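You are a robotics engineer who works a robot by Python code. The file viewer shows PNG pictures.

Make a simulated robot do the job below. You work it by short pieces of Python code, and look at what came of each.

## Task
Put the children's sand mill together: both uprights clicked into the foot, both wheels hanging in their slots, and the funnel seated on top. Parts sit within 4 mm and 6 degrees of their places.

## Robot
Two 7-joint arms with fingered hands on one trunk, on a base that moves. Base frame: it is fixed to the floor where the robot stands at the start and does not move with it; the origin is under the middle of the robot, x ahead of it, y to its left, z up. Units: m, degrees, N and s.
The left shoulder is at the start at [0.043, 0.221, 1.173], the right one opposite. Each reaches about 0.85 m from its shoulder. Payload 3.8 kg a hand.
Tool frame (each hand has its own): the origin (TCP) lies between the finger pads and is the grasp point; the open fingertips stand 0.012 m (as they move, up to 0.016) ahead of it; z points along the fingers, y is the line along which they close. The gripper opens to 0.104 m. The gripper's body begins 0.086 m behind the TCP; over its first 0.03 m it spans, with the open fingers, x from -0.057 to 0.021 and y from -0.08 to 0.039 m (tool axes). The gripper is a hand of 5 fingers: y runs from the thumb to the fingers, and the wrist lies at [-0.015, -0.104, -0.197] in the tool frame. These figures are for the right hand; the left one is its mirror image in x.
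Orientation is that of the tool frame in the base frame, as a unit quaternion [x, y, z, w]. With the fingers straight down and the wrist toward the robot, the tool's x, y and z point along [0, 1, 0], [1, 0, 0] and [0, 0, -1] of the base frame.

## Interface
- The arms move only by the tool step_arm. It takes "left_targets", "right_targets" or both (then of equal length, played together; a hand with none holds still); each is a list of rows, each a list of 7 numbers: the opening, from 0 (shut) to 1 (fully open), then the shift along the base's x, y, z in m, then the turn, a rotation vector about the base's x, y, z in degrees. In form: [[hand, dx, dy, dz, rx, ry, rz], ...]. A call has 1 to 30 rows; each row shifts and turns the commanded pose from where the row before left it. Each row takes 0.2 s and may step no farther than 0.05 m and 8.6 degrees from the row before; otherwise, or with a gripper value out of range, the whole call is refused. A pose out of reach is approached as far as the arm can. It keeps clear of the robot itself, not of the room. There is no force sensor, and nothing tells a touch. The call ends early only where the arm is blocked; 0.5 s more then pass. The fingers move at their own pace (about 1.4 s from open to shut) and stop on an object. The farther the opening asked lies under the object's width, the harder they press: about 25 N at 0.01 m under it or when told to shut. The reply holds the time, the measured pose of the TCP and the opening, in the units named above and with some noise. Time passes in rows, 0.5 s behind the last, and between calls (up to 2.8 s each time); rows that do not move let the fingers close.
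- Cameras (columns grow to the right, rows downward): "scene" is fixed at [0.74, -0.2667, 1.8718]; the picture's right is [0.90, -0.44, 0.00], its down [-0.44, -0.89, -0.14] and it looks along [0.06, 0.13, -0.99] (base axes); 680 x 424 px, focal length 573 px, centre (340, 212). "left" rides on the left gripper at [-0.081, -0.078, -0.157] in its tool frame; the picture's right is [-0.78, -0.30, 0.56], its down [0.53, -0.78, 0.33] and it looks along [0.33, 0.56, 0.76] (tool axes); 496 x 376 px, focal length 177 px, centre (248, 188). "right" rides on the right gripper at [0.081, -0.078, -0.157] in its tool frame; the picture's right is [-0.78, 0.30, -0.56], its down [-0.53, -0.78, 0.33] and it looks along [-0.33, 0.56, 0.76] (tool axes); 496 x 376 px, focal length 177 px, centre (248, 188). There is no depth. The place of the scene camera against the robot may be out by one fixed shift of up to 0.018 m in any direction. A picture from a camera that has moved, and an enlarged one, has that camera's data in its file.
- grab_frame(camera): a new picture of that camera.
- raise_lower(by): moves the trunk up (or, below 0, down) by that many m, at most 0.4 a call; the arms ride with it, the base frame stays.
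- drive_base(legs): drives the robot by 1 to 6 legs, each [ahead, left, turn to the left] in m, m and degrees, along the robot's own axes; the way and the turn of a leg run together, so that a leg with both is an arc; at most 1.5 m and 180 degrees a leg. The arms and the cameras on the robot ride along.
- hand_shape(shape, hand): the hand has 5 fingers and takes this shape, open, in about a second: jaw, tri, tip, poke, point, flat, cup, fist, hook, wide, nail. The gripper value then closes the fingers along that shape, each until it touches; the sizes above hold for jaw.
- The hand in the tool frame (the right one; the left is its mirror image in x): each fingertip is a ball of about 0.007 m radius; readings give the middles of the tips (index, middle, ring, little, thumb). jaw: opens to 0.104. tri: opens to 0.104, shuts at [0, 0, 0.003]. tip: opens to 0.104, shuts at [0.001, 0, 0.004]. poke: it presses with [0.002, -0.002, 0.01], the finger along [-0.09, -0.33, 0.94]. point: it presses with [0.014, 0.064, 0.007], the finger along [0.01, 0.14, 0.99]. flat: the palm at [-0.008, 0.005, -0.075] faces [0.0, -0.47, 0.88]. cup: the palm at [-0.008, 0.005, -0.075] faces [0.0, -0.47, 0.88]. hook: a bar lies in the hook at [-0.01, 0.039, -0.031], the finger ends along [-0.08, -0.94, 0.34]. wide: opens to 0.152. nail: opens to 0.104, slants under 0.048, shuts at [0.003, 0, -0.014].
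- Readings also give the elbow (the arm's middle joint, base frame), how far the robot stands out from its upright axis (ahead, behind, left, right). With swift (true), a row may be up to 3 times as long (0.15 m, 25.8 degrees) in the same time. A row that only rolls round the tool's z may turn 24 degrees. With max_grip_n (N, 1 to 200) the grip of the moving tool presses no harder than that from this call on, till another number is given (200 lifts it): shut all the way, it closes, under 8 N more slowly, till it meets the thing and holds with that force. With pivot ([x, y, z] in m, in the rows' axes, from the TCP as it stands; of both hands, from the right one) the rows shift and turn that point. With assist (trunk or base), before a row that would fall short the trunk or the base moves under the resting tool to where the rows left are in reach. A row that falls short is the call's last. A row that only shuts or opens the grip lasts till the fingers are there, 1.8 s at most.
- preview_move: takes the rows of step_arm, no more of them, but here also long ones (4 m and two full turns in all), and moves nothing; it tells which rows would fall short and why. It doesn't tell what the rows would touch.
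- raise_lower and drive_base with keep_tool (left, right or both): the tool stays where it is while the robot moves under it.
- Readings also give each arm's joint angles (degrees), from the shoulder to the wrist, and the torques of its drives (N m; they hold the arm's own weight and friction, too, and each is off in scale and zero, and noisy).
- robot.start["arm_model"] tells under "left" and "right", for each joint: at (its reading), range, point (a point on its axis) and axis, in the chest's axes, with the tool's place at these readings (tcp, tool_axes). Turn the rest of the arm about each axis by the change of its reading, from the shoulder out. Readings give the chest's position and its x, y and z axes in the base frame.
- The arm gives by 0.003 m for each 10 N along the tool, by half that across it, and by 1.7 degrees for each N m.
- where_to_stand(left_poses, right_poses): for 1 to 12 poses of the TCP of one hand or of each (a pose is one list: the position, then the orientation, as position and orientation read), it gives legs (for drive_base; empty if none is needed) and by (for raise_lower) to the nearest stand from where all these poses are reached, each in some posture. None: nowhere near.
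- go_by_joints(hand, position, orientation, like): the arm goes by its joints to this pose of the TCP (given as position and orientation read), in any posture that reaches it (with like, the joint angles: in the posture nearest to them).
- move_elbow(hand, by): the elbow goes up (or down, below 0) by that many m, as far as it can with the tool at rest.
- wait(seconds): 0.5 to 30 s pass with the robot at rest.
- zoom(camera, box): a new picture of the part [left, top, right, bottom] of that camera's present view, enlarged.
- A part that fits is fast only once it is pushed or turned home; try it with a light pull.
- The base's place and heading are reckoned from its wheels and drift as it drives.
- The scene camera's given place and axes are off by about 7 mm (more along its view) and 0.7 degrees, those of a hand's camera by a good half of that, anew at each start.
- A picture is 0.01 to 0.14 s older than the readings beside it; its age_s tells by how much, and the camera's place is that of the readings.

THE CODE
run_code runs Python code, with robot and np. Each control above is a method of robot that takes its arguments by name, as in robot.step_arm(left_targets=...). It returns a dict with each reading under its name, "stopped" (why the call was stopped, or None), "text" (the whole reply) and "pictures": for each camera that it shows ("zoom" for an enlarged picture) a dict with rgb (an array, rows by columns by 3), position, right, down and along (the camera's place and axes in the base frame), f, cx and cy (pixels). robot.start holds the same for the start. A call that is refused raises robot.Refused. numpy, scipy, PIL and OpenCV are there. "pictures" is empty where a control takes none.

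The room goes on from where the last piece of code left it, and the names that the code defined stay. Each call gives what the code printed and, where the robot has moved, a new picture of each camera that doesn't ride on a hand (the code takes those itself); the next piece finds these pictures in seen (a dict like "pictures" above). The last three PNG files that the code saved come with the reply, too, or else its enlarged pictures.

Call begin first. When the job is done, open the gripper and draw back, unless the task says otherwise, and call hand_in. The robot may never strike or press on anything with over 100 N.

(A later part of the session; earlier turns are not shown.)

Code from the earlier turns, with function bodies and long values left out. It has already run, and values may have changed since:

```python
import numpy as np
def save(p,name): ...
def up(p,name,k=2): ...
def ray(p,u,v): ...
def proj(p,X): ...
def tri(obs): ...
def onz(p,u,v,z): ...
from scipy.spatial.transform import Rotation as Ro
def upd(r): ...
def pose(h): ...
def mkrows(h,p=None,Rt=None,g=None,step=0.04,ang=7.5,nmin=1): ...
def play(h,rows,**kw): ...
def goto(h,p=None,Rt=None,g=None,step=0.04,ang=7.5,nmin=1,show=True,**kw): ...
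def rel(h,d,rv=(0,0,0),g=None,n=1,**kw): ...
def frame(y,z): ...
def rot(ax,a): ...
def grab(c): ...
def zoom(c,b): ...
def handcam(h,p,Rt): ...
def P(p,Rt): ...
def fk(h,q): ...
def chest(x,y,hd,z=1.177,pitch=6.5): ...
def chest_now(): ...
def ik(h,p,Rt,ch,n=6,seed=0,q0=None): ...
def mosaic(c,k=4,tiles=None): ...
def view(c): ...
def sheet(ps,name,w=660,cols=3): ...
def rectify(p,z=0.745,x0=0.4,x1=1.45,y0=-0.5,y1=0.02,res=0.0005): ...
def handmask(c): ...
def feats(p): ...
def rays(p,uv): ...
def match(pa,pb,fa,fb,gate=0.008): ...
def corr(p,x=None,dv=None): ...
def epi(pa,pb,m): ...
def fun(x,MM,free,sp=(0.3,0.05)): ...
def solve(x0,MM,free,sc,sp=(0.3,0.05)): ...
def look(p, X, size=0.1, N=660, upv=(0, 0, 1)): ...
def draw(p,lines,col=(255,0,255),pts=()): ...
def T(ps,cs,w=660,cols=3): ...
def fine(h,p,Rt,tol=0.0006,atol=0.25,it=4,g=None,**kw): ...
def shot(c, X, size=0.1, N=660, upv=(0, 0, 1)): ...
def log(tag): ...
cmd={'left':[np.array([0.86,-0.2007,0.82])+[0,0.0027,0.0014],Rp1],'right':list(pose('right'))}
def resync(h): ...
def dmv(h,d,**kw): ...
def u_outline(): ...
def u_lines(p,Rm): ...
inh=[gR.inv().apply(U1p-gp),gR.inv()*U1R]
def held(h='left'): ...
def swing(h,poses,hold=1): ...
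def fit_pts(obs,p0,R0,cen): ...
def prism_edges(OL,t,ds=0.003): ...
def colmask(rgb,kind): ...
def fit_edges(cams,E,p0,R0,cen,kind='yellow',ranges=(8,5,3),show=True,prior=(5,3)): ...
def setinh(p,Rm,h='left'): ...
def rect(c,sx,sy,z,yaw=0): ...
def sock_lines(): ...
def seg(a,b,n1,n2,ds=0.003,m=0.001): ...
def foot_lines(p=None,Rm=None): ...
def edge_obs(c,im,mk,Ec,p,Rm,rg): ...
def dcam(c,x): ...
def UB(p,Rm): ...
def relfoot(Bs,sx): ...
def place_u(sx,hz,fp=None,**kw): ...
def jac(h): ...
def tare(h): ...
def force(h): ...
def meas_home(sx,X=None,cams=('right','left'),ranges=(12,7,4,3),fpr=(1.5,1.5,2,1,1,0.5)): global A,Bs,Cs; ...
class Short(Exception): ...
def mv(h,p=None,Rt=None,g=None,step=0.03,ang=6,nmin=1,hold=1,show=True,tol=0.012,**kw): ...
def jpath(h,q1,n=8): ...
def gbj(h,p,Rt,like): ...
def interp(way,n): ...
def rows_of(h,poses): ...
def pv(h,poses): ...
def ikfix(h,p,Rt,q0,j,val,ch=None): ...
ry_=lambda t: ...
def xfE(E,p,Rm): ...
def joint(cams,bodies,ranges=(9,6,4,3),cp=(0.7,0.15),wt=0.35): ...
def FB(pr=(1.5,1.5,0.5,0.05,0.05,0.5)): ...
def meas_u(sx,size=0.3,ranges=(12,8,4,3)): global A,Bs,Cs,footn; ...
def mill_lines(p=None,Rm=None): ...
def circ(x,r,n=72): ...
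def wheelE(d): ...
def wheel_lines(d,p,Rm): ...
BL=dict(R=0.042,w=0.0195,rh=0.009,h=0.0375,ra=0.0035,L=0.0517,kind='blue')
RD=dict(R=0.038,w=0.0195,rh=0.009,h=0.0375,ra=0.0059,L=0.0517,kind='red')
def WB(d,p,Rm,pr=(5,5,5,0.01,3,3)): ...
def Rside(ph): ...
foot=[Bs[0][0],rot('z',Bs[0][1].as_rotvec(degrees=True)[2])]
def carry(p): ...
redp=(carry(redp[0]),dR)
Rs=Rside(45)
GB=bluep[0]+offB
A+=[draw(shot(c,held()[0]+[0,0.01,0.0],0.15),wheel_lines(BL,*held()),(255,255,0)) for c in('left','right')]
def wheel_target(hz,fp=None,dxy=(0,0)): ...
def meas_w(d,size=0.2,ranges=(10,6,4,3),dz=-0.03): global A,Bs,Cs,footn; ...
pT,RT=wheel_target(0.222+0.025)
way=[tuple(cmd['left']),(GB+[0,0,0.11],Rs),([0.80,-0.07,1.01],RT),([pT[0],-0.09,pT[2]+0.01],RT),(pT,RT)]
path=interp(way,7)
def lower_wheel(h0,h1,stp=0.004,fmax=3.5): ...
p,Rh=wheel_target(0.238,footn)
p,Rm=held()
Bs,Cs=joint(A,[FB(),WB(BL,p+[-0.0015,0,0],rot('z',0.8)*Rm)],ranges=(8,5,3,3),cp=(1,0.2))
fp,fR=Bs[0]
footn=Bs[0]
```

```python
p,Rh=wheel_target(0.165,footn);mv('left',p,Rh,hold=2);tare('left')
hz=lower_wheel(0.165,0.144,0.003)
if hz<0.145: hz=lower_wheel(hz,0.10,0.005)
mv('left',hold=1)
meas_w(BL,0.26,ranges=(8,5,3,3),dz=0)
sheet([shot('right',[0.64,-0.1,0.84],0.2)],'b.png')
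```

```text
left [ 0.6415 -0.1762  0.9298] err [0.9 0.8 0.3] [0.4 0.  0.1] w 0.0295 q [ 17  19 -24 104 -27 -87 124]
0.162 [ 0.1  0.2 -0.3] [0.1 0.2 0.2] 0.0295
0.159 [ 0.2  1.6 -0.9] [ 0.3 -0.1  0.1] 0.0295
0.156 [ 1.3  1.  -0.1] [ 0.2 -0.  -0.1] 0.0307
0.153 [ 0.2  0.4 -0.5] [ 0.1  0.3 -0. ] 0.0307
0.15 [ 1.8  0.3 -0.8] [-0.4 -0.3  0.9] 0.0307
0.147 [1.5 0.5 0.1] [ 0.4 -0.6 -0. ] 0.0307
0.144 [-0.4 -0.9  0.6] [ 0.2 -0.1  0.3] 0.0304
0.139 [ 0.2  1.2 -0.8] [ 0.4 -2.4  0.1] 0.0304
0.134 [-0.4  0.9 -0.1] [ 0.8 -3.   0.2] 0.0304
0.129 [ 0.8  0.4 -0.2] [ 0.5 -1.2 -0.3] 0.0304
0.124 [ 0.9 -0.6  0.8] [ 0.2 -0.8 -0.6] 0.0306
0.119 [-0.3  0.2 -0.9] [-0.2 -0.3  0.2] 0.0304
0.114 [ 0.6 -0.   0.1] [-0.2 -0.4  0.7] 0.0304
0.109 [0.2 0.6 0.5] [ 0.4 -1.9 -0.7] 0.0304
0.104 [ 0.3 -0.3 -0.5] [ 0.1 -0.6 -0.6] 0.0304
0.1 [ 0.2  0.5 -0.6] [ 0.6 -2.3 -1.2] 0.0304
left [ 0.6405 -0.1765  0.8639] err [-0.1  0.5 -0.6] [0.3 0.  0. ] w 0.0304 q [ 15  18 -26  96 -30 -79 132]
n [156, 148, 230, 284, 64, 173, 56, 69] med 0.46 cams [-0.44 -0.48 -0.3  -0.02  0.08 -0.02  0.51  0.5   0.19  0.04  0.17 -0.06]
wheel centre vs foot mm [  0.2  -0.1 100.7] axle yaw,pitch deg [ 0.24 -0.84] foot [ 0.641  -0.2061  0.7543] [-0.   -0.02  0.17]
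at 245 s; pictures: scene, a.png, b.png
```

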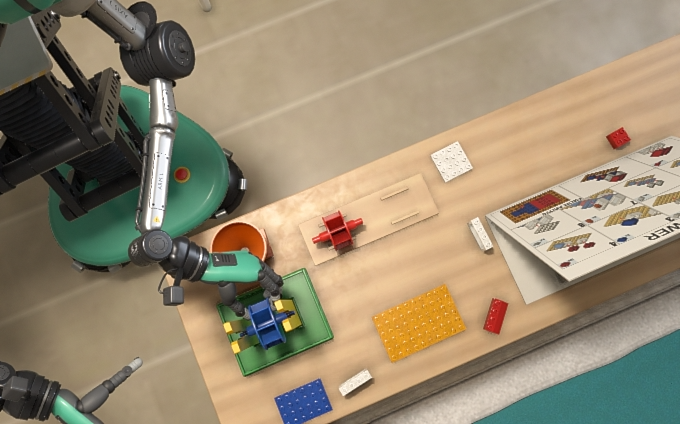

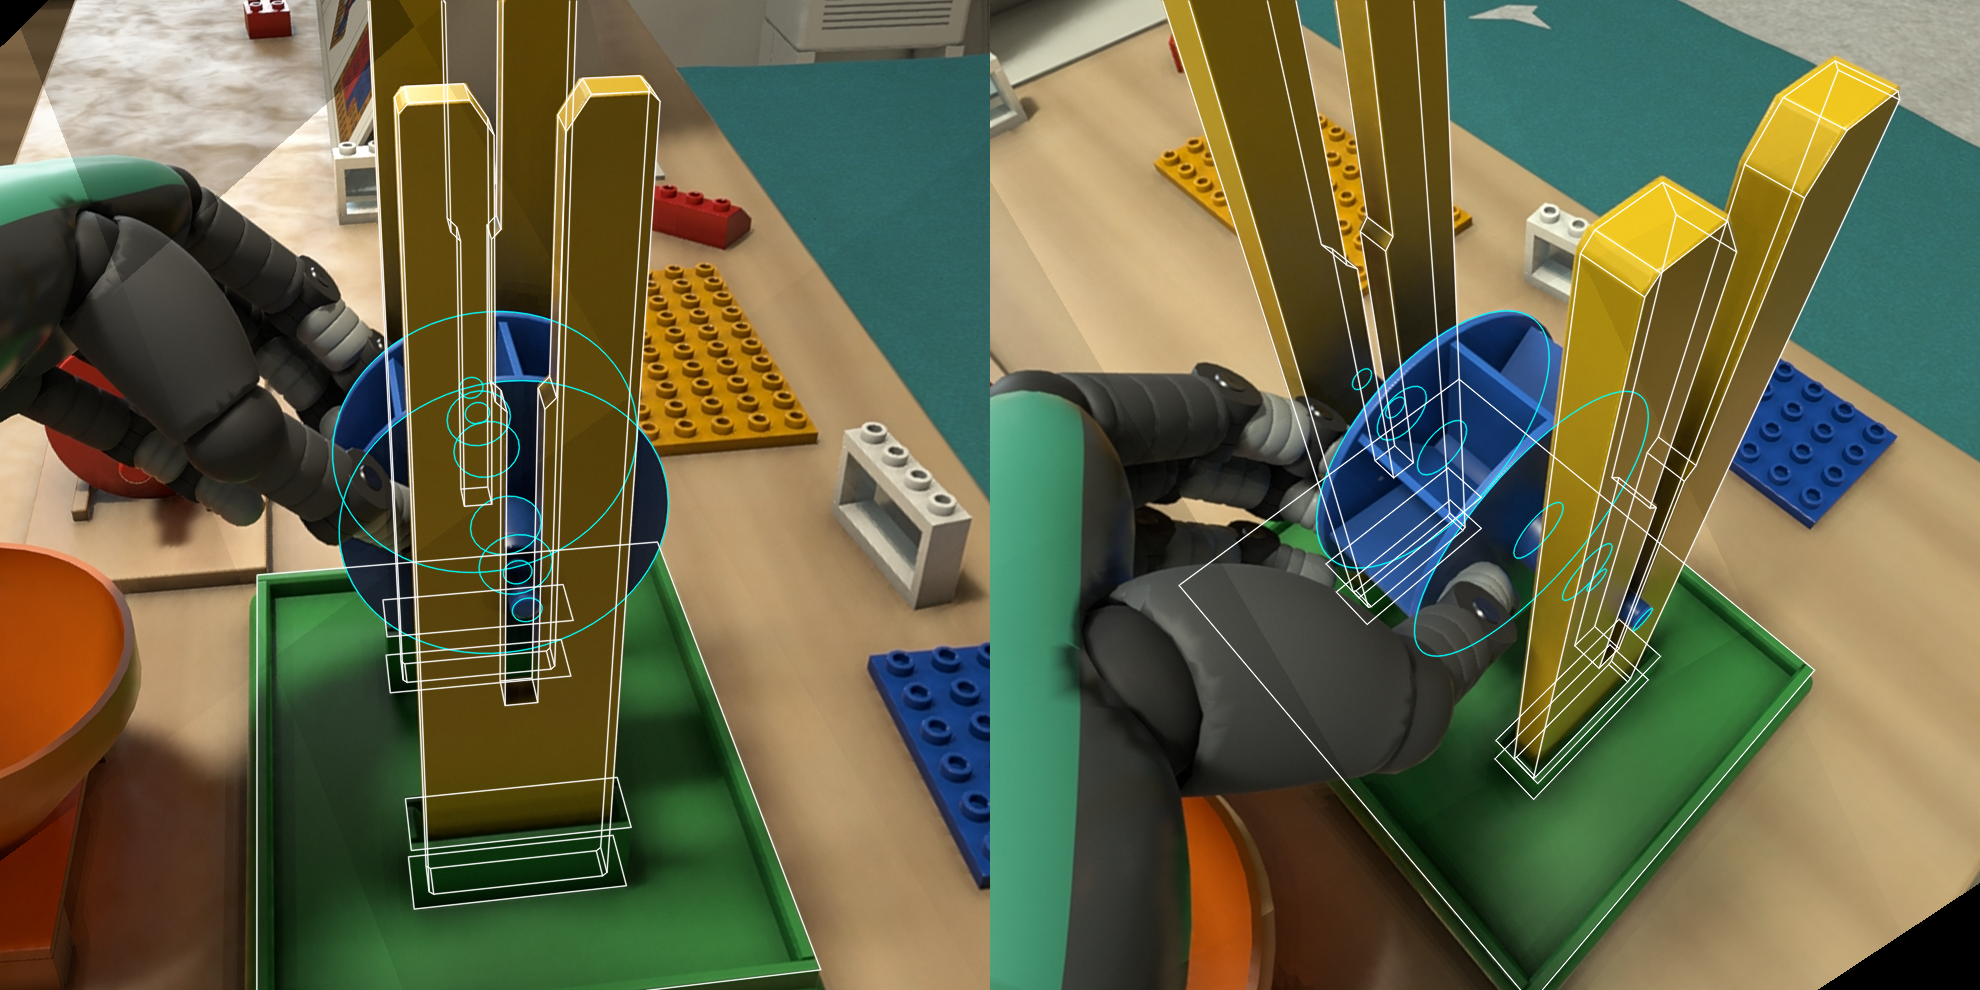

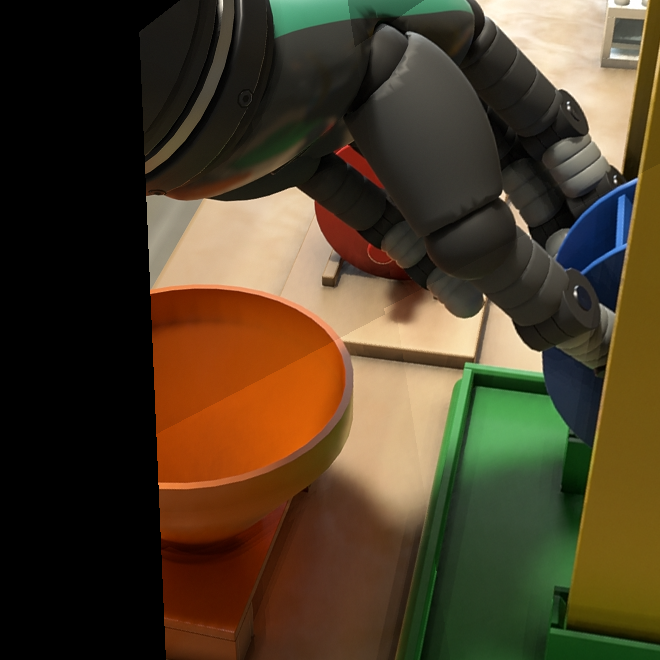

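```python
hz=lower_wheel(0.10,0.080,0.005)
mv('left',hold=1);tare('left')
hz=lower_wheel(hz,0.0705,0.002,fmax=2.5)
mv('left',hold=2);print(force('left'))
meas_w(BL,0.2,ranges=(8,5,3,3),dz=0)
```

```text
0.095 [-1.   0.4 -1. ] [ 1.3 -3.2 -1.8] 0.0303
0.09 [ 0.1 -0.3  0.6] [ 0.3 -0.9 -0.7] 0.0303
0.085 [0.1 0.8 0.7] [ 0.4 -1.3 -0.7] 0.0303
0.08 [-0.5  1.  -0.5] [ 0.2 -2.3  0.1] 0.0303
left [ 0.6399 -0.1753  0.8418] err [-0.4  1.1 -1.3] [-0.   0.1 -0.2] w 0.0303 q [ 14  18 -27  93 -32 -76 134]
0.078 [0.5 1.4 0. ] [-0.6 -0.3  0.9] 0.0302
0.076 [ 0.8  0.7 -0.4] [ 0.4 -0.5  0.8] 0.0302
0.074 [-0.1  0.9 -0.8] [-0.2 -1.6  0.5] 0.0302
0.072 [-1.3  0.8 -0.6] [ 0.4 -1.2 -0.1] 0.0308
0.07 [-1.4  0.6  0.5] [-0.1  0.6  0.7] 0.0308
left [ 0.6388 -0.1758  0.8342] err [-1.5  0.6  0.6] [-0.2  0.1 -0.1] w 0.0308 q [ 14  18 -28  91 -33 -75 135]
[0.  0.  0.7]
n [130, 158, 142, 218, 11, 136, 41, 42] med 0.56 cams [-0.17 -0.12 -0.32 -0.02  0.03  0.07  0.14 -0.09  0.02  0.05  0.16 -0.11]
wheel centre vs foot mm [-4.1  0.8 71.7] axle yaw,pitch deg [-0.51 -1.72] foot [ 0.6416 -0.2053  0.7544] [-0.01 -0.01  0.2 ]
at 252 s; pictures: scene, a.png
```

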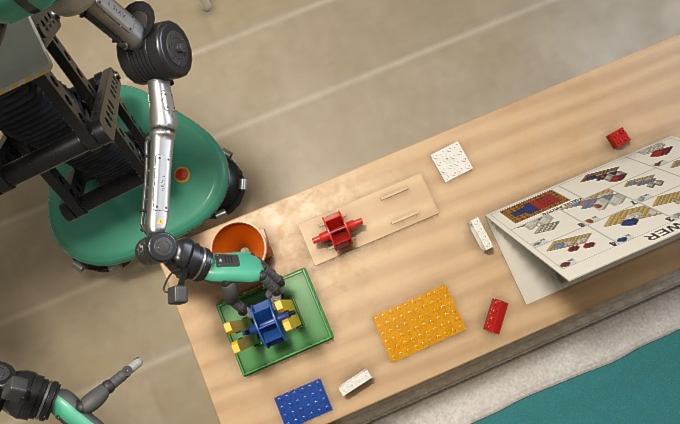

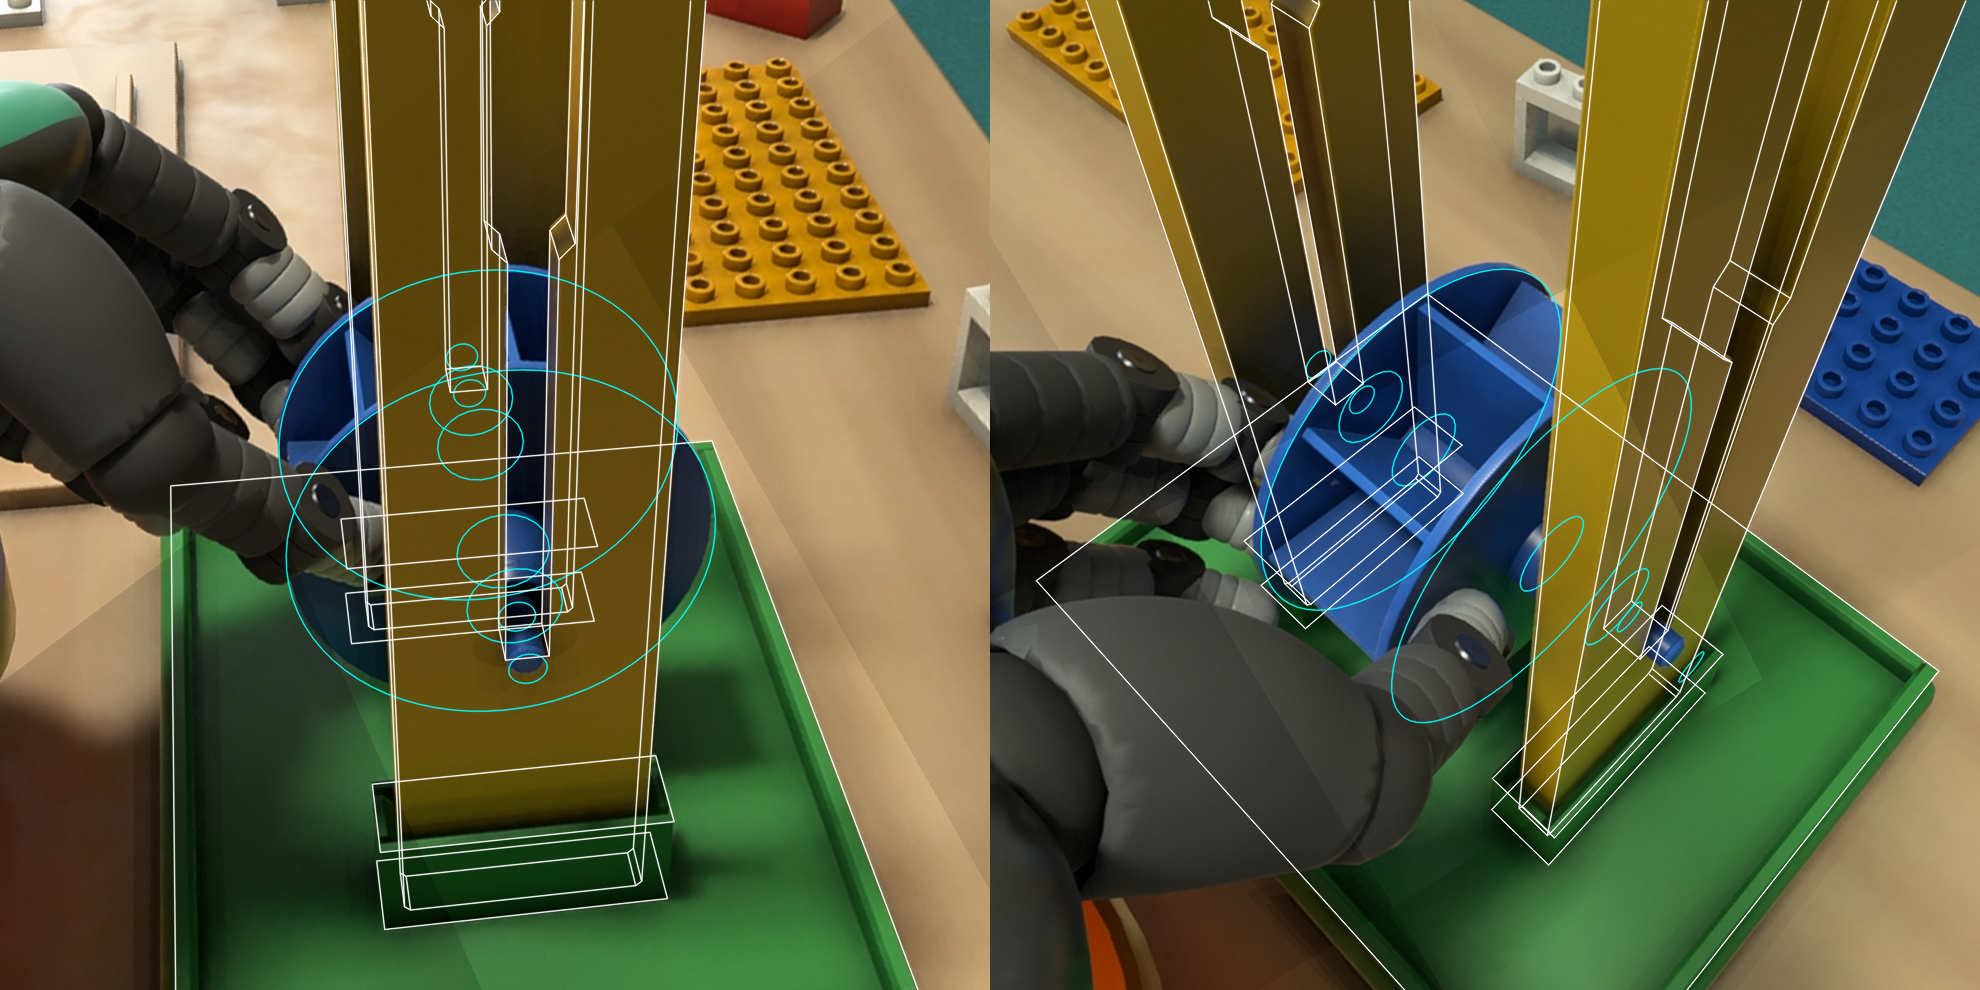

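```python
dmv('left',[0.0005,0,0],hold=1)
for g in (0.33,0.40): r=mv('left',g=g,hold=2); print(r['left_fingertips'],force('left'))
r=dmv('left',[0,0.012,0.008],step=0.004,hold=1);print(force('left'))
r=dmv('left',[0,0.03,0.035],step=0.008,hold=1);print(force('left'))
r=dmv('left',[0,0.02,0.05],g=0.55,hold=1)
def seat(d,hz): return (foot[0]+[0,0,hz],foot[1])
A=[shot(c,foot[0]+[0,0,0.09],0.24,990) for c in('right','left')]
Bs,Cs=joint(A,[FB(),WB(BL,*seat(BL,0.0712),pr=(2,2,2,.01,1,1))],ranges=(6,4,3))
print(np.round(Bs[0][1].inv().apply(Bs[1][0]-Bs[0][0])*1000,1),Bs[0][0],Bs[0][1].as_rotvec(degrees=True))
foot=[Bs[0][0],rot('z',Bs[0][1].as_rotvec(degrees=True)[2])]
sheet([draw(a,wheel_lines(BL,*Bs[1]),(0,255,255)) for a in Cs],'a.png',990,2)
```

```text
left [ 0.6407 -0.1769  0.8336] err [-0.1 -0.5  0. ] [-0.1  0.  -0. ] w 0.0308 q [ 14  18 -28  91 -33 -75 135]
left [ 0.6406 -0.1768  0.8334] err [-0.2 -0.4 -0.2] [-0.   0.1 -0.2] w 0.034 q [ 14  18 -28  91 -33 -75 135]
[[-0.0059, 0.0249, 0.0039], [0.0108, 0.0253, 0.0046], [0.0284, 0.0201, 0.0003], [0.0425, 0.0217, -0.0118], [0.0007, -0.0251, 0.0032]] [-0.4  1.   1.4]
left [ 0.6408 -0.1768  0.8335] err [ 0.  -0.4 -0.1] [-0.   0.1 -0.2] w 0.0414 q [ 14  18 -28  91 -33 -75 135]
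[[-0.0063, 0.0278, 0.0036], [0.0117, 0.0283, 0.0033], [0.0279, 0.0254, 0.0003], [0.0432, 0.0268, -0.0124], [0.0002, -0.0287, 0.0032]] [0.1 0.6 0.8]
left [ 0.6399 -0.1654  0.8424] err [-0.9 -1.   0.8] [-0.   0.1 -0.2] w 0.0412 q [ 12  19 -27  95 -32 -77 134]
[-0.6  1.   1.4]
left [ 0.6414 -0.1338  0.8766] err [0.6 0.6 0. ] [-0.   0.1 -0.2] w 0.0413 q [  7  22 -26 107 -31 -82 131]
[-0.5  1.5  1.5]
left [ 0.6428 -0.1156  0.9274] err [ 2.  -1.2  0.8] [-0.   0.1 -0.4] w 0.0566 q [  6  24 -24 118 -29 -90 126]
n [140, 147, 216, 296, 35, 243, 50, 96] med 0.72 cams [-0.32  0.2   0.04 -0.03  0.13  0.19  0.58 -0.75 -0.38  0.37  0.06 -0.17]
[-0.9 -0.4 71.5] [ 0.6409 -0.2044  0.7544] [-0.0496 -0.0258  0.4996]
at 258 s; pictures: scene, a.png
```

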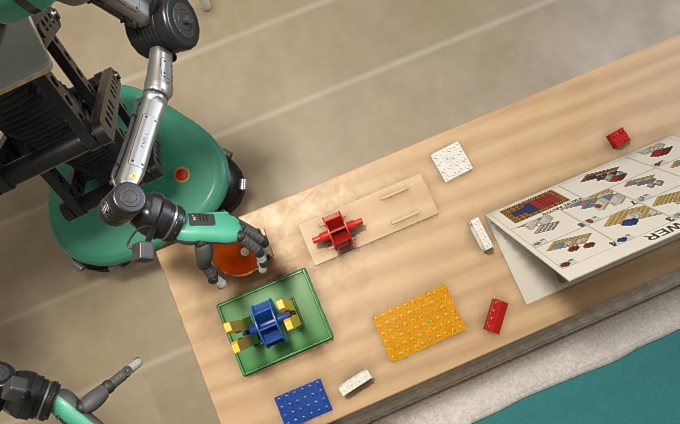

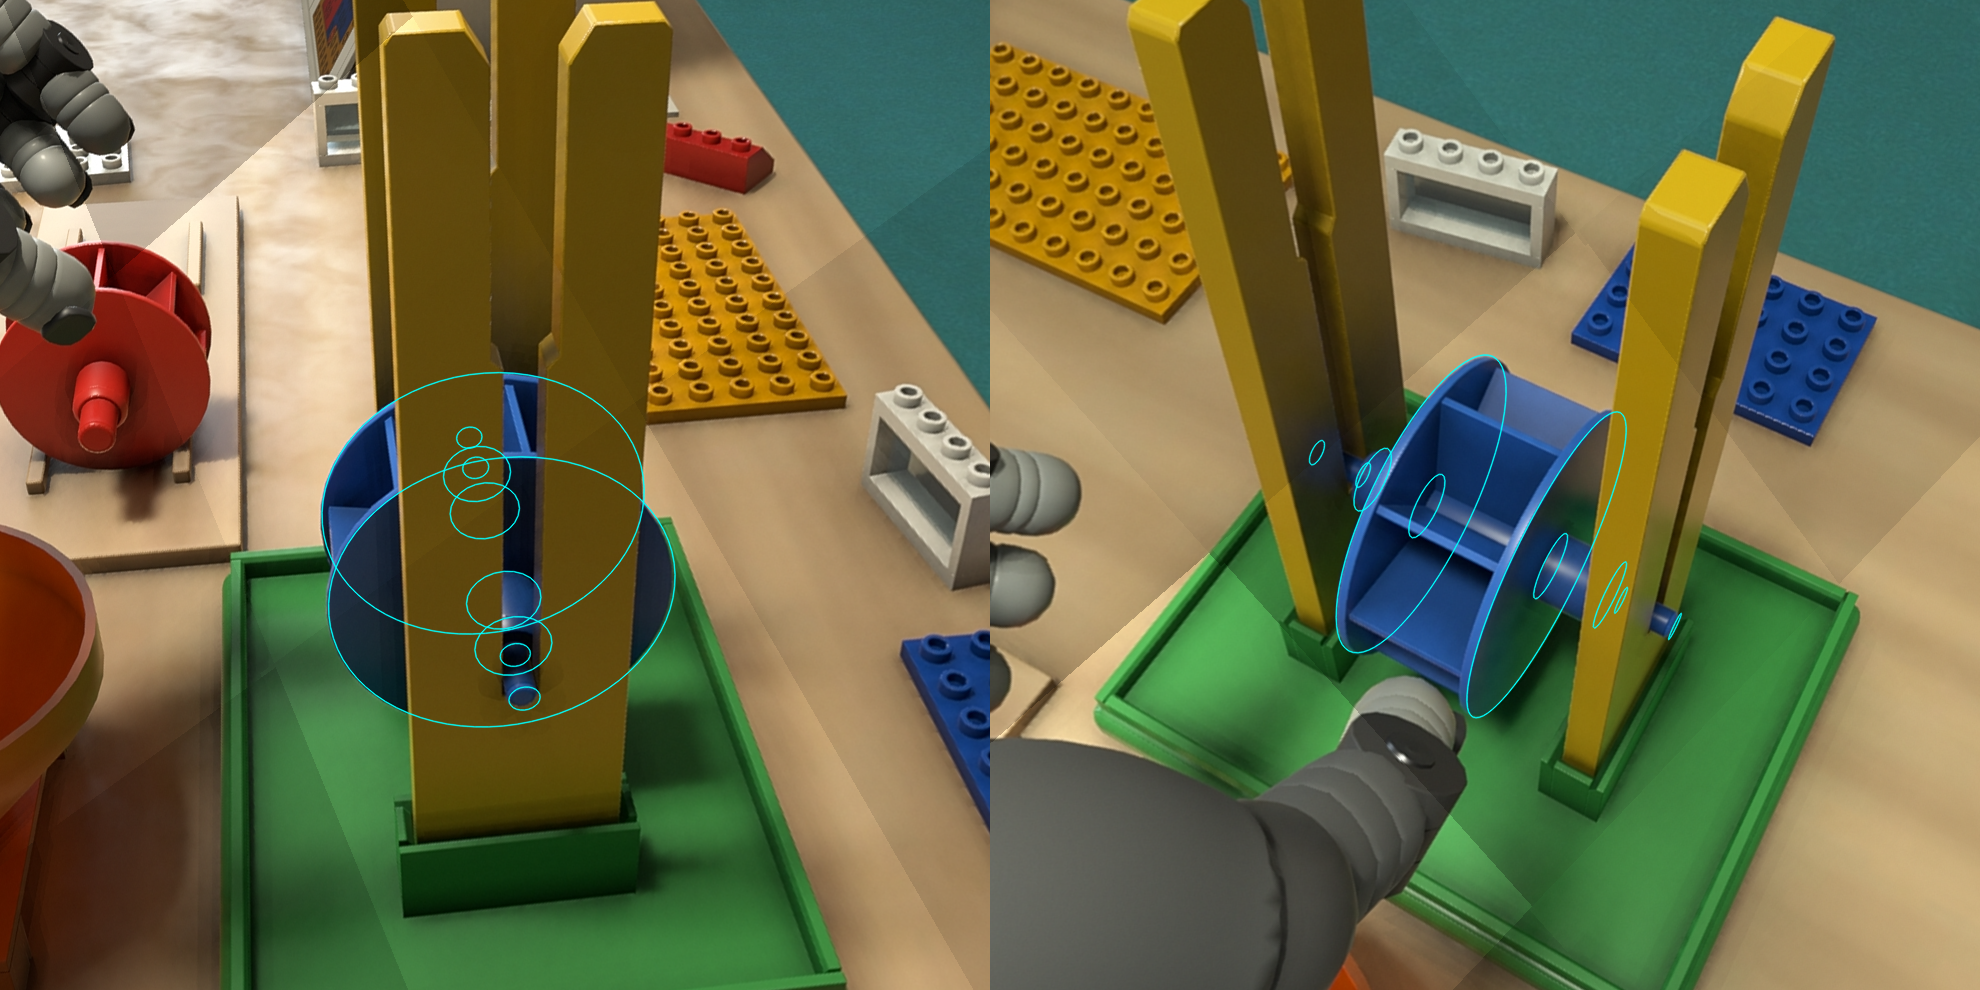

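```python
Rs=Rside(35);offR=np.array([0,0.027,0.008]);GR=redp[0]+offR
way=[tuple(cmd['left']),([0.72,-0.06,0.93],Rs),(GR+[0,0.035,0.06],Rs)]
path=interp(way,5)
pv('left',path+[(GR,Rs),(GR+[0,0,0.12],Rs),([0.70,-0.08,1.02],Rs),(foot[0]+[0,0,0.25]+offR,Rs),(foot[0]+[0,0,0.157]+offR,Rs)])
swing('left',path,hold=2)
A=[shot('right',redp[0]+[0,0.02,0.02],0.18),shot('left',redp[0]+[0,0.02,0.01],0.16)]
Bs,Cs=joint(A,[WB(RD,*redp,pr=(3,3,1,0.01,0.3,1))],ranges=(9,5,3));print(Bs[0][0],Bs[0][1].as_rotvec(degrees=True))
sheet([draw(a,wheel_lines(RD,*Bs[0]),(255,255,0)) for a in Cs],'a.png')
```

```text
every row is in reach
left [ 0.8236 -0.0321  0.8498] err [ 1.7  0.8 -0.7] [-0.1  0.2 -0. ] w 0.0566 q [-27  41   2 112 -28 -51 150] elbow [0.7539, 0.4547, 1.0379]
n [162, 135] med 0.34 cams [-0.19 -0.23 -0.2  -0.06  0.11 -0.06  0.17  0.2   0.13  0.02 -0.03  0.01]
[ 0.8222 -0.0944  0.7826] [-0.     -0.0197  0.0702]
at 261 s; pictures: scene, a.png
```

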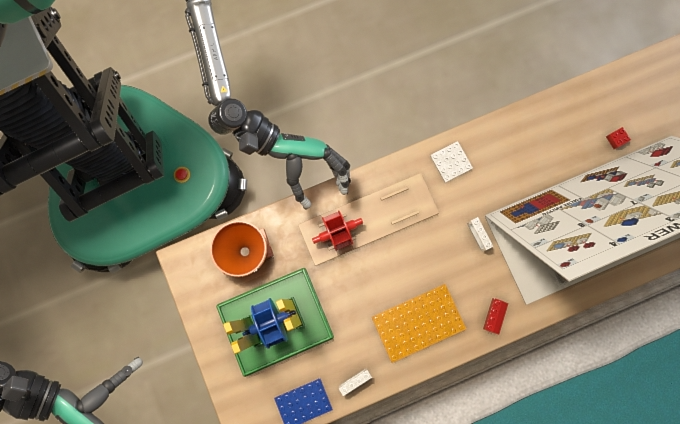

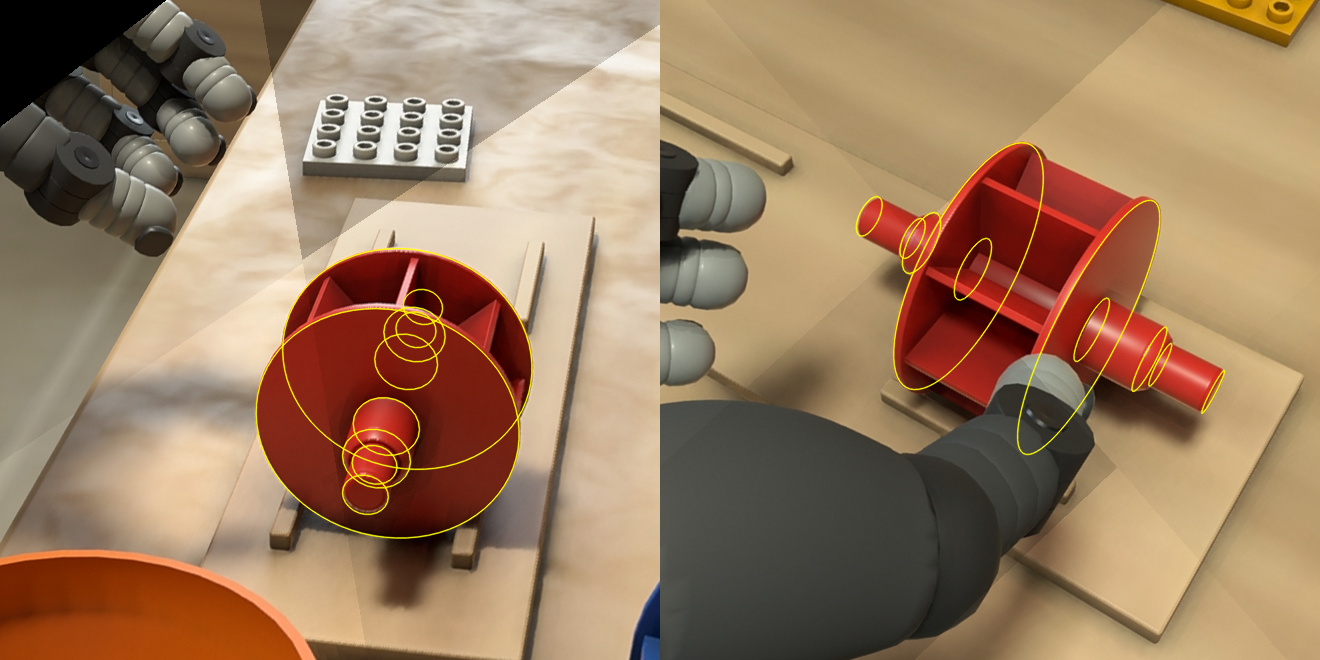

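```python
redp=(Bs[0][0],rot('z',0.1));GR=redp[0]+offR
mv('left',GR+[0,0.015,0.013],step=0.012)
mv('left',GR,step=0.005,hold=3)
for g in (0.42,0.33,0.2): r=mv('left',g=g,hold=2)
print(r['left_fingertips'])
setinh(*redp)
r=dmv('left',[0,0,0.03],step=0.006,hold=2);print(r['left_fingertips'])
A=[shot(c,held()[0]+[0,0.01,0],0.15) for c in('left','right')]
Bs,Cs=joint(A,[WB(RD,*held())],ranges=(16,10,6,3));print(Bs[0][0],Bs[0][1].as_rotvec(degrees=True));setinh(*Bs[0])
sheet([draw(a,wheel_lines(RD,*Bs[0]),(255,255,0)) for a in Cs],'a.png')
```

```text
left [ 0.8218 -0.0517  0.8034] err [-0.4  0.7 -0.2] [-0.1  0.2 -0. ] w 0.0566 q [-19  34  -3 101 -34 -46 150]
left [ 0.8217 -0.0679  0.7905] err [-0.5 -0.5 -0.1] [-0.1  0.2 -0. ] w 0.0566 q [-15  32  -4  96 -36 -44 150]
left [ 0.8218 -0.068   0.7906] err [-0.4 -0.6 -0. ] [-0.1  0.2 -0. ] w 0.043 q [-15  32  -4  96 -36 -44 150]
left [ 0.8219 -0.068   0.7907] err [-0.3 -0.6  0.1] [-0.1  0.2 -0. ] w 0.0351 q [-15  32  -4  96 -36 -44 150]
left [ 0.8218 -0.0679  0.7909] err [-0.4 -0.5  0.3] [-0.1  0.2 -0. ] w 0.0305 q [-15  32  -4  96 -36 -44 150]
[[-0.0059, 0.024, 0.0039], [0.0102, 0.0254, 0.0037], [0.0283, 0.0181, 0.0013], [0.0434, 0.0199, -0.0118], [-0.0008, -0.0215, 0.0026]]
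left [ 0.8233 -0.0673  0.8221] err [1.1 0.1 1.5] [-0.   0.1  0.1] w 0.0308 q [-17  35  -3 102 -31 -48 147]
[[-0.0059, 0.024, 0.0039], [0.0102, 0.0254, 0.0037], [0.0283, 0.0181, 0.0013], [0.0434, 0.0199, -0.0118], [-0.0008, -0.0215, 0.0026]]
n [138, 154] med 0.4 cams [ 0.08  0.22  0.06  0.02 -0.   -0.01 -0.08 -0.22 -0.04 -0.05  0.02 -0.05]
[ 0.8239 -0.0942  0.8127] [ 0.109  -0.0213 -1.4927]
at 269 s; pictures: scene, a.png
```

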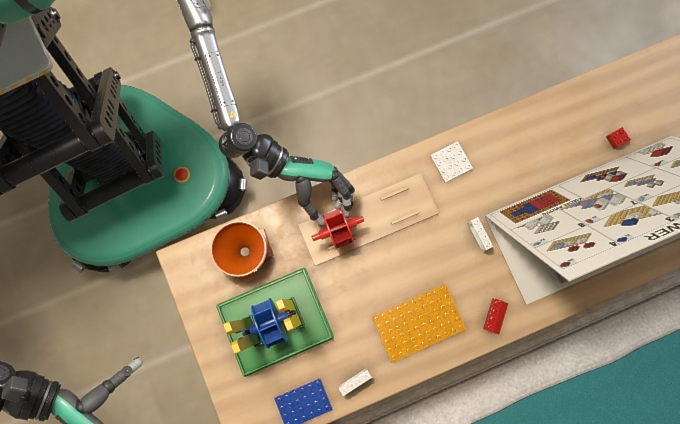

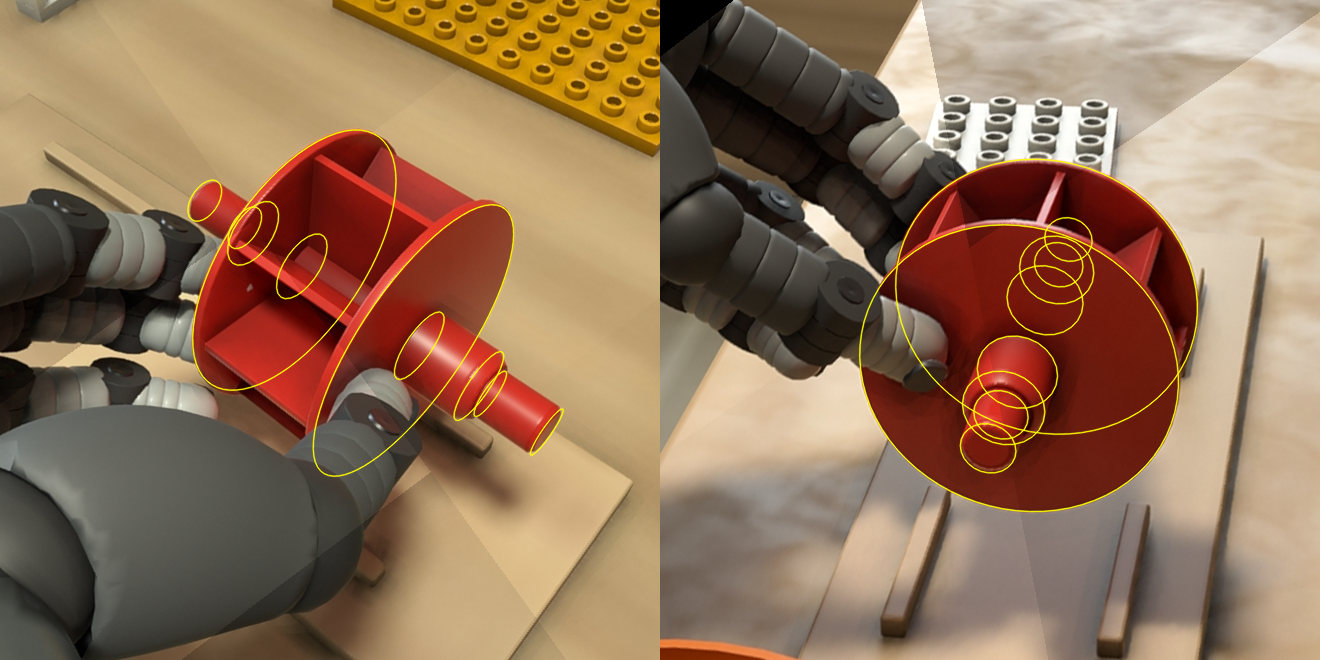

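```python
foot=[np.array([0.6412,-0.2056,0.7543]),rot('z',0.2)]
pT,RT=wheel_target(0.222+0.022)
way=[tuple(cmd['left']),(GR+[-0.02,0,0.11],Rs),([0.70,-0.07,0.99],RT),([pT[0],-0.10,pT[2]+0.01],RT),(pT,RT)]
path=interp(way,6);pv('left',path);swing('left',path,hold=2)
meas_w(RD,0.24,dz=-0.045)
```

```text
every row is in reach
left [ 0.6398 -0.1781  1.0061] err [-0.   0.7 -1.6] [0.1 0.  0. ] w 0.0302 q [ 18  20 -24 113 -31 -89 126] elbow [0.6632, 0.264, 0.9831]
n [19, 104, 205, 272, 25, 21, 124, 144] med 0.6 cams [-0.5  -0.72 -0.18  0.1   0.04 -0.09  0.69  0.76 -0.76  0.1   0.12 -0.01]
wheel centre vs foot mm [ -0.4   1.6 243.3] axle yaw,pitch deg [ 0.41 -0.33] foot [ 0.6404 -0.2059  0.7548] [-0.01 -0.02  0.38]
at 274 s; pictures: scene, a.png
```

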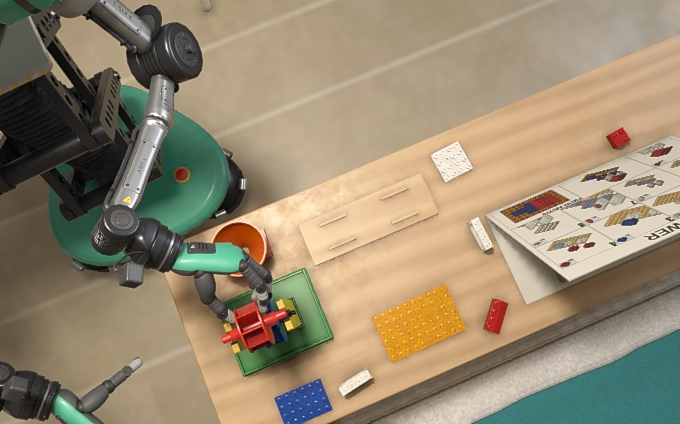

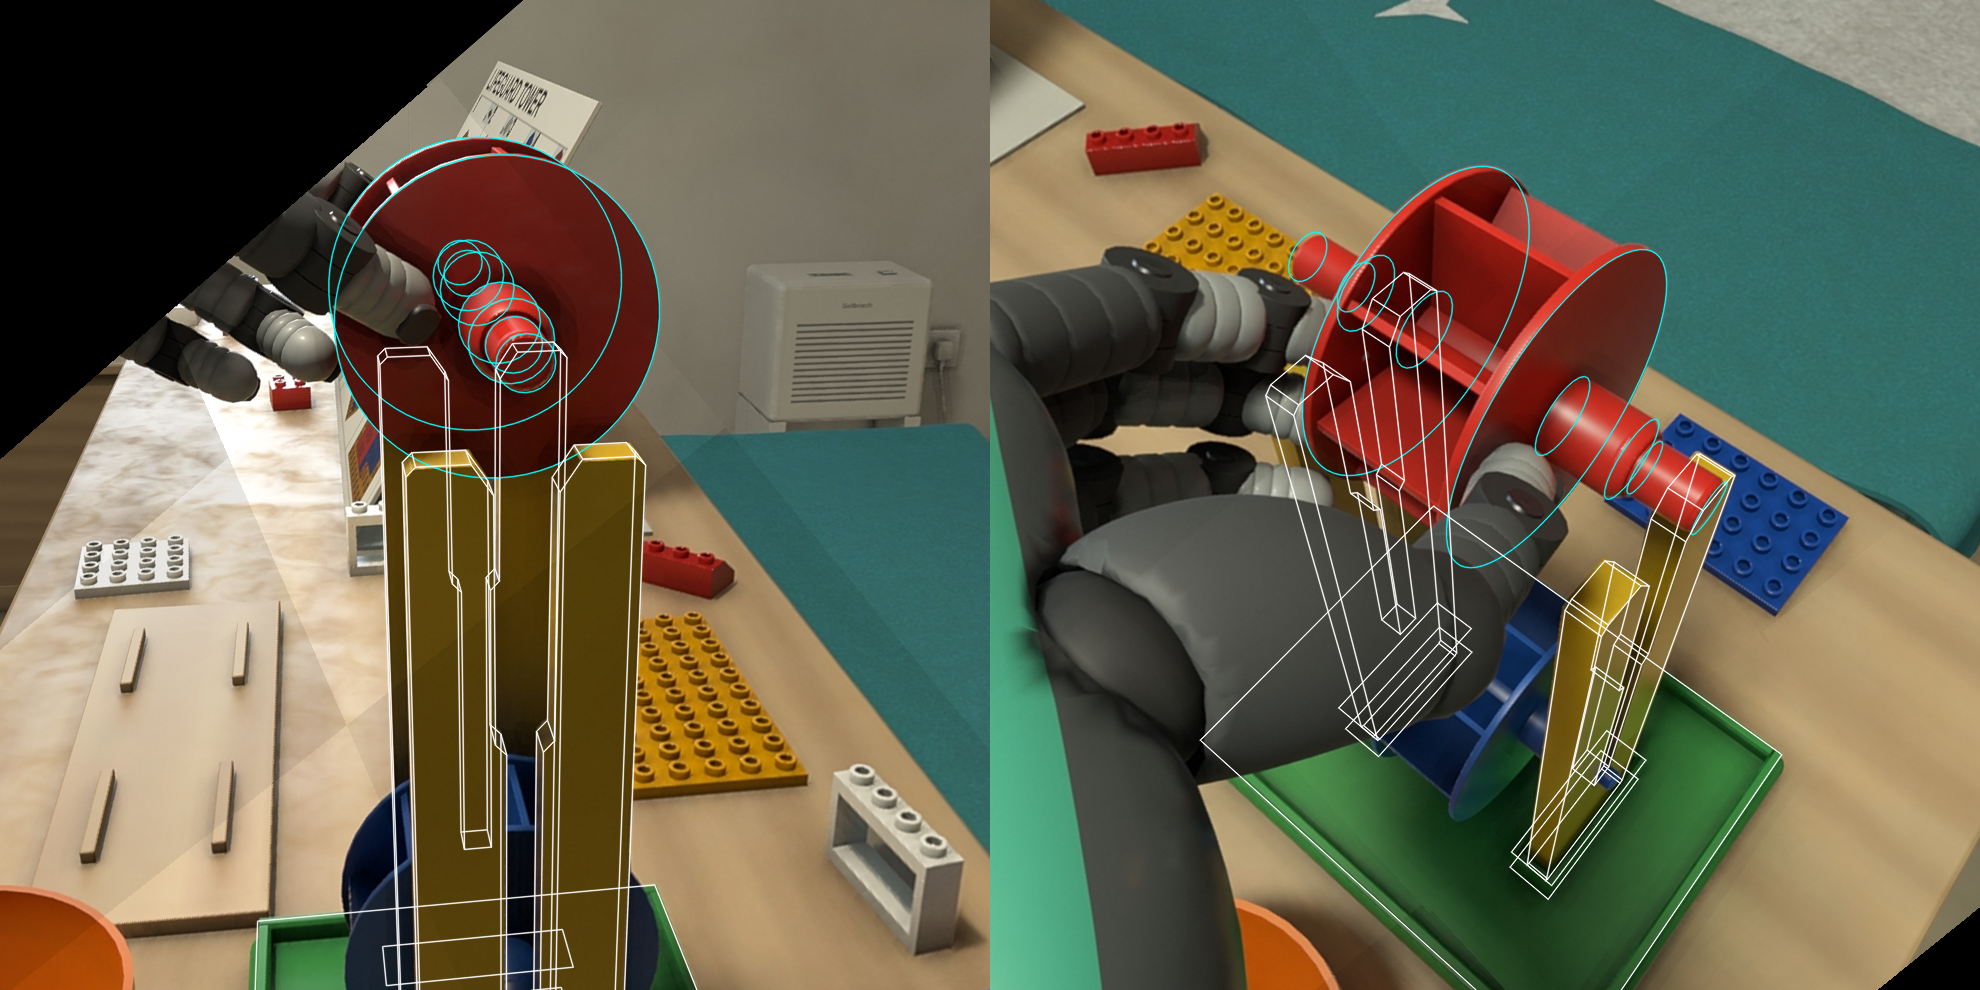

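```python
p,Rh=wheel_target(0.236,footn);mv('left',p,Rh,step=0.004,hold=2);tare('left')
hz=lower_wheel(0.236,0.206,0.003)
mv('left',hold=1)
meas_w(RD,0.22,ranges=(6,4,3,3))
```

```text
left [ 0.6413 -0.18    0.9978] err [ 1.  -0.3 -0.9] [ 0.2 -0.2 -0.1] w 0.0302 q [ 17  20 -24 112 -31 -87 127]
0.233 [ 0.9  0.6 -1.6] [ 0.7 -1.7 -0.5] 0.0302
0.23 [ 0.6  0.7 -1.8] [-0.6  0.9  0.2] 0.0302
0.227 [ 0.7  2.4 -0.1] [-0.4  0.7  0.4] 0.0302
0.224 [ 0.6  1.2 -1.8] [-0.1 -0.4 -0.3] 0.0302
0.221 [ 1.1  0.6 -1.2] [-0.2 -0.2 -0.2] 0.0302
0.218 [ 0.4 -0.1 -1.5] [ 0.2 -1.4 -0.6] 0.0303
0.215 [ 0.2 -0.7  0.1] [ 0.  -0.3 -0.3] 0.0303
0.212 [ 1.1  0.2 -1.1] [-0.  -0.3  0.1] 0.0303
0.209 [ 1.2 -0.2 -0.6] [-0.3 -1.   0.1] 0.0302
0.206 [ 0.7  0.5 -0.3] [ 0.1 -1.  -0.5] 0.0302
left [ 0.6409 -0.1792  0.9684] err [ 0.6  0.5 -0.3] [ 0.1 -0.3 -0. ] w 0.0302 q [ 15  21 -25 109 -32 -84 130]
n [23, 98, 205, 264, 17, 73, 100, 112] med 0.65 cams [-0.43 -0.02 -0.15  0.08  0.06  0.02  0.64 -0.15 -0.48  0.09  0.1  -0.01]
wheel centre vs foot mm [  1.6   0.3 204.7] axle yaw,pitch deg [ 0.08 -0.27] foot [ 0.6402 -0.2049  0.7546] [-0.02 -0.02  0.34]
at 282 s; pictures: scene, a.png
```

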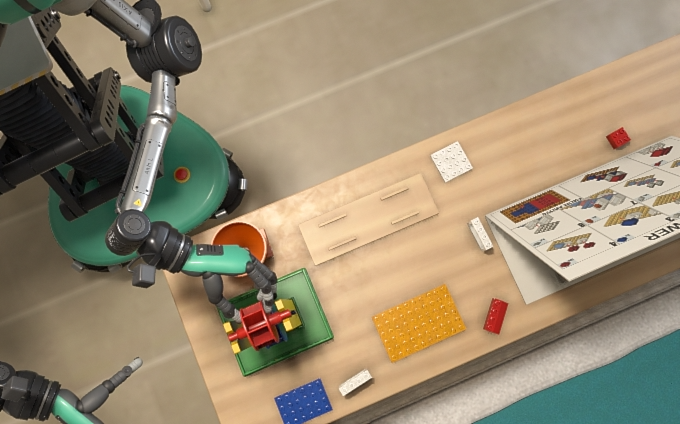

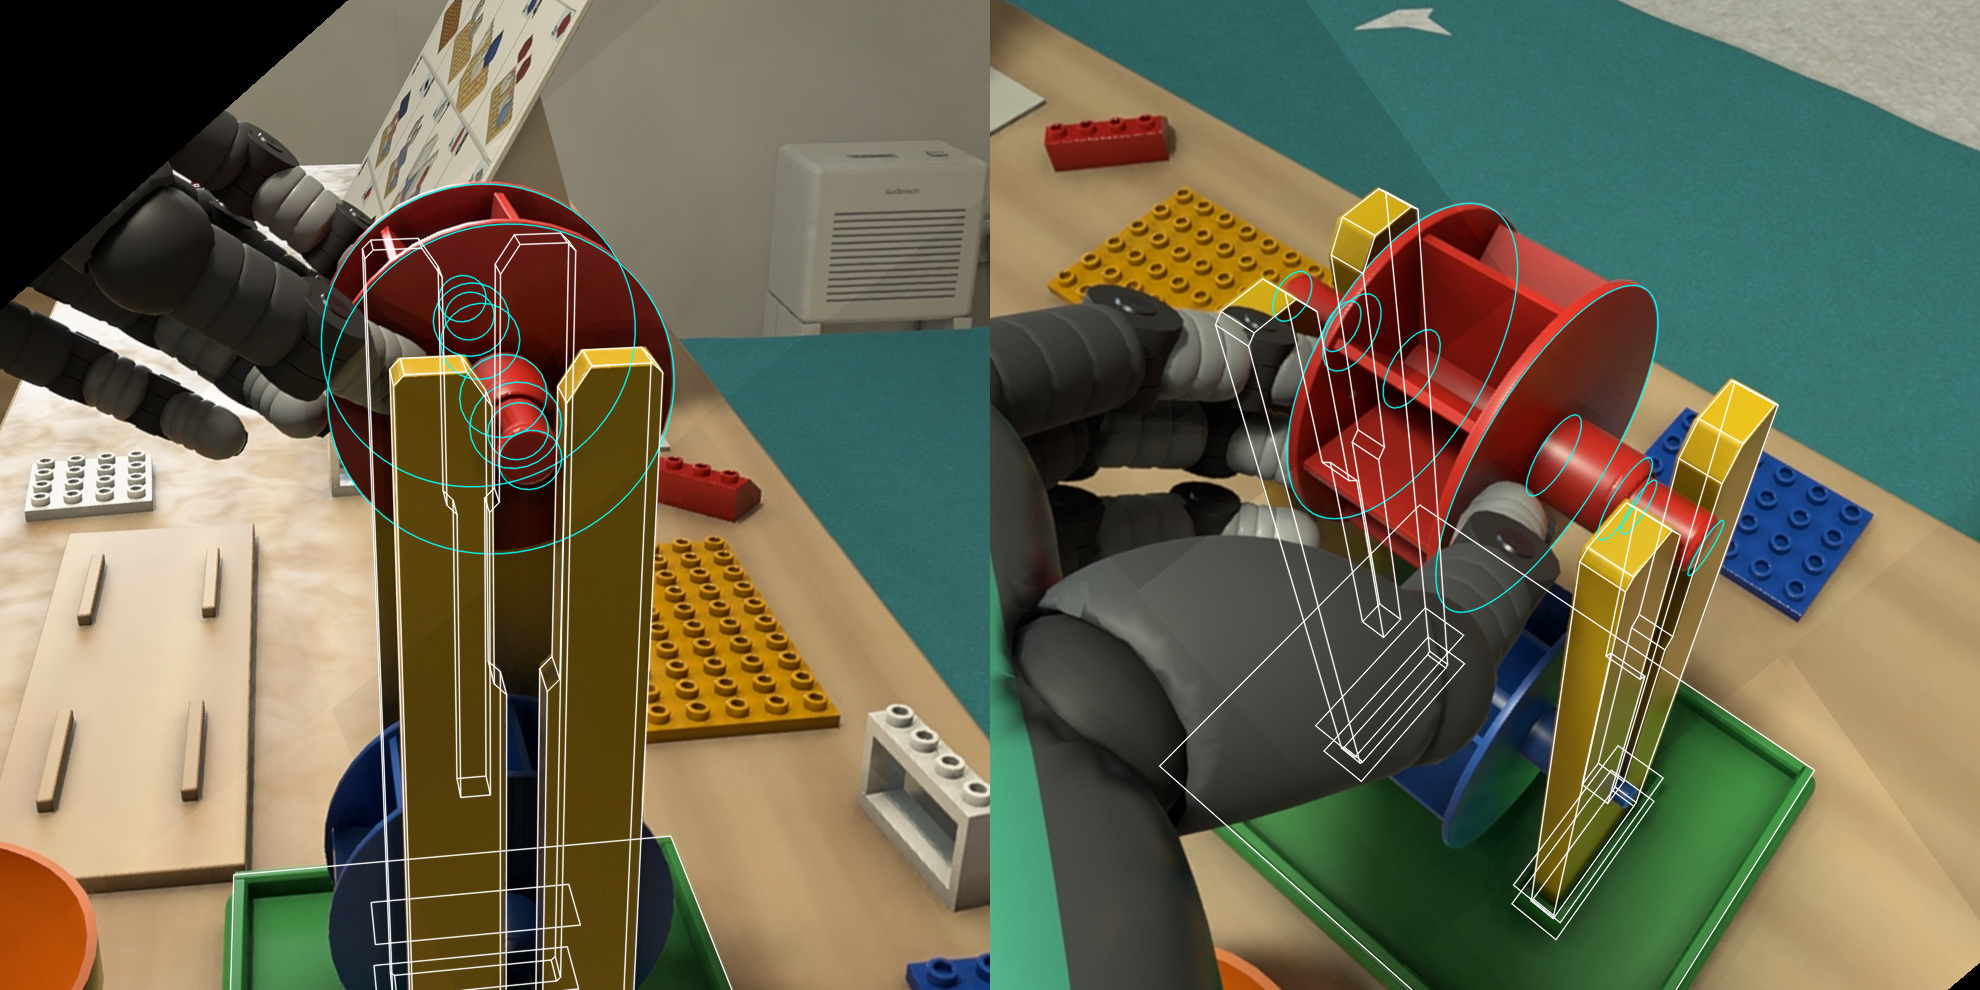

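```python
hz=lower_wheel(0.205,0.167,0.005)
mv('left',hold=1);tare('left')
hz=lower_wheel(hz,0.155,0.002,fmax=2.0)
mv('left',hold=2);print(force('left'))
meas_w(RD,0.2,ranges=(6,4,3,3),dz=0)
```

```text
0.2 [ 1.8  0.2 -1.8] [ 0.5 -1.9 -1. ] 0.0303
0.195 [ 1.9  1.  -1.5] [-0.1 -1.5 -0.2] 0.0313
0.19 [ 0.8  0.9 -2.4] [ 0.6 -3.6 -1.4] 0.0313
0.185 [ 2.4  1.6 -0.3] [ 0.4 -1.7 -0.8] 0.0313
0.18 [ 1.4  0.2 -2.7] [ 0.2 -2.4 -1.1] 0.0315
0.175 [0.6 0.7 0.1] [ 0.1 -1.9 -0.9] 0.0315
0.17 [ 0.2 -0.1 -1.8] [ 0.6 -3.7 -1.6] 0.0315
0.167 [ 1.1 -0.1 -0.5] [ 0.3 -2.4 -1.1] 0.0315
left [ 0.6403 -0.1795  0.9302] err [ 1.   0.  -0.5] [-0.2 -0.2  0.1] w 0.0315 q [ 13  21 -27 105 -35 -80 136]
0.165 [-0.   0.3 -1.5] [0.  0.2 0.3] 0.0315
0.163 [ 0.3  0.7 -1.9] [-0.2  1.1  0.1] 0.0312
0.161 [ 0.3  0.  -0.4] [0.  0.3 0.3] 0.0312
0.159 [ 1.5  0.4 -0.3] [-0.3  0.7  0.3] 0.0312
0.157 [0.1 0.7 0.1] [0.3 0.  0.5] 0.0312
0.155 [ 0.1 -0.1 -0.7] [-0.   0.9  2.6] 0.0311
force!
left [ 0.6394 -0.1795  0.9179] err [ 0.1  0.  -0.8] [-0.1 -0.1  0.1] w 0.0311 q [ 13  21 -27 103 -36 -78 137]
[-0.3  0.2  2.5]
n [32, 121, 207, 253, 53, 129, 36, 39] med 0.87 cams [-0.41  0.01  0.08  0.06  0.11  0.16  0.52 -0.32 -0.04  0.3   0.1  -0.18]
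wheel centre vs foot mm [  0.2  -1.1 153.9] axle yaw,pitch deg [-1.56 -0.19] foot [ 0.6407 -0.2042  0.7543] [-0.05 -0.03  0.6 ]
at 291 s; pictures: scene, a.png
```

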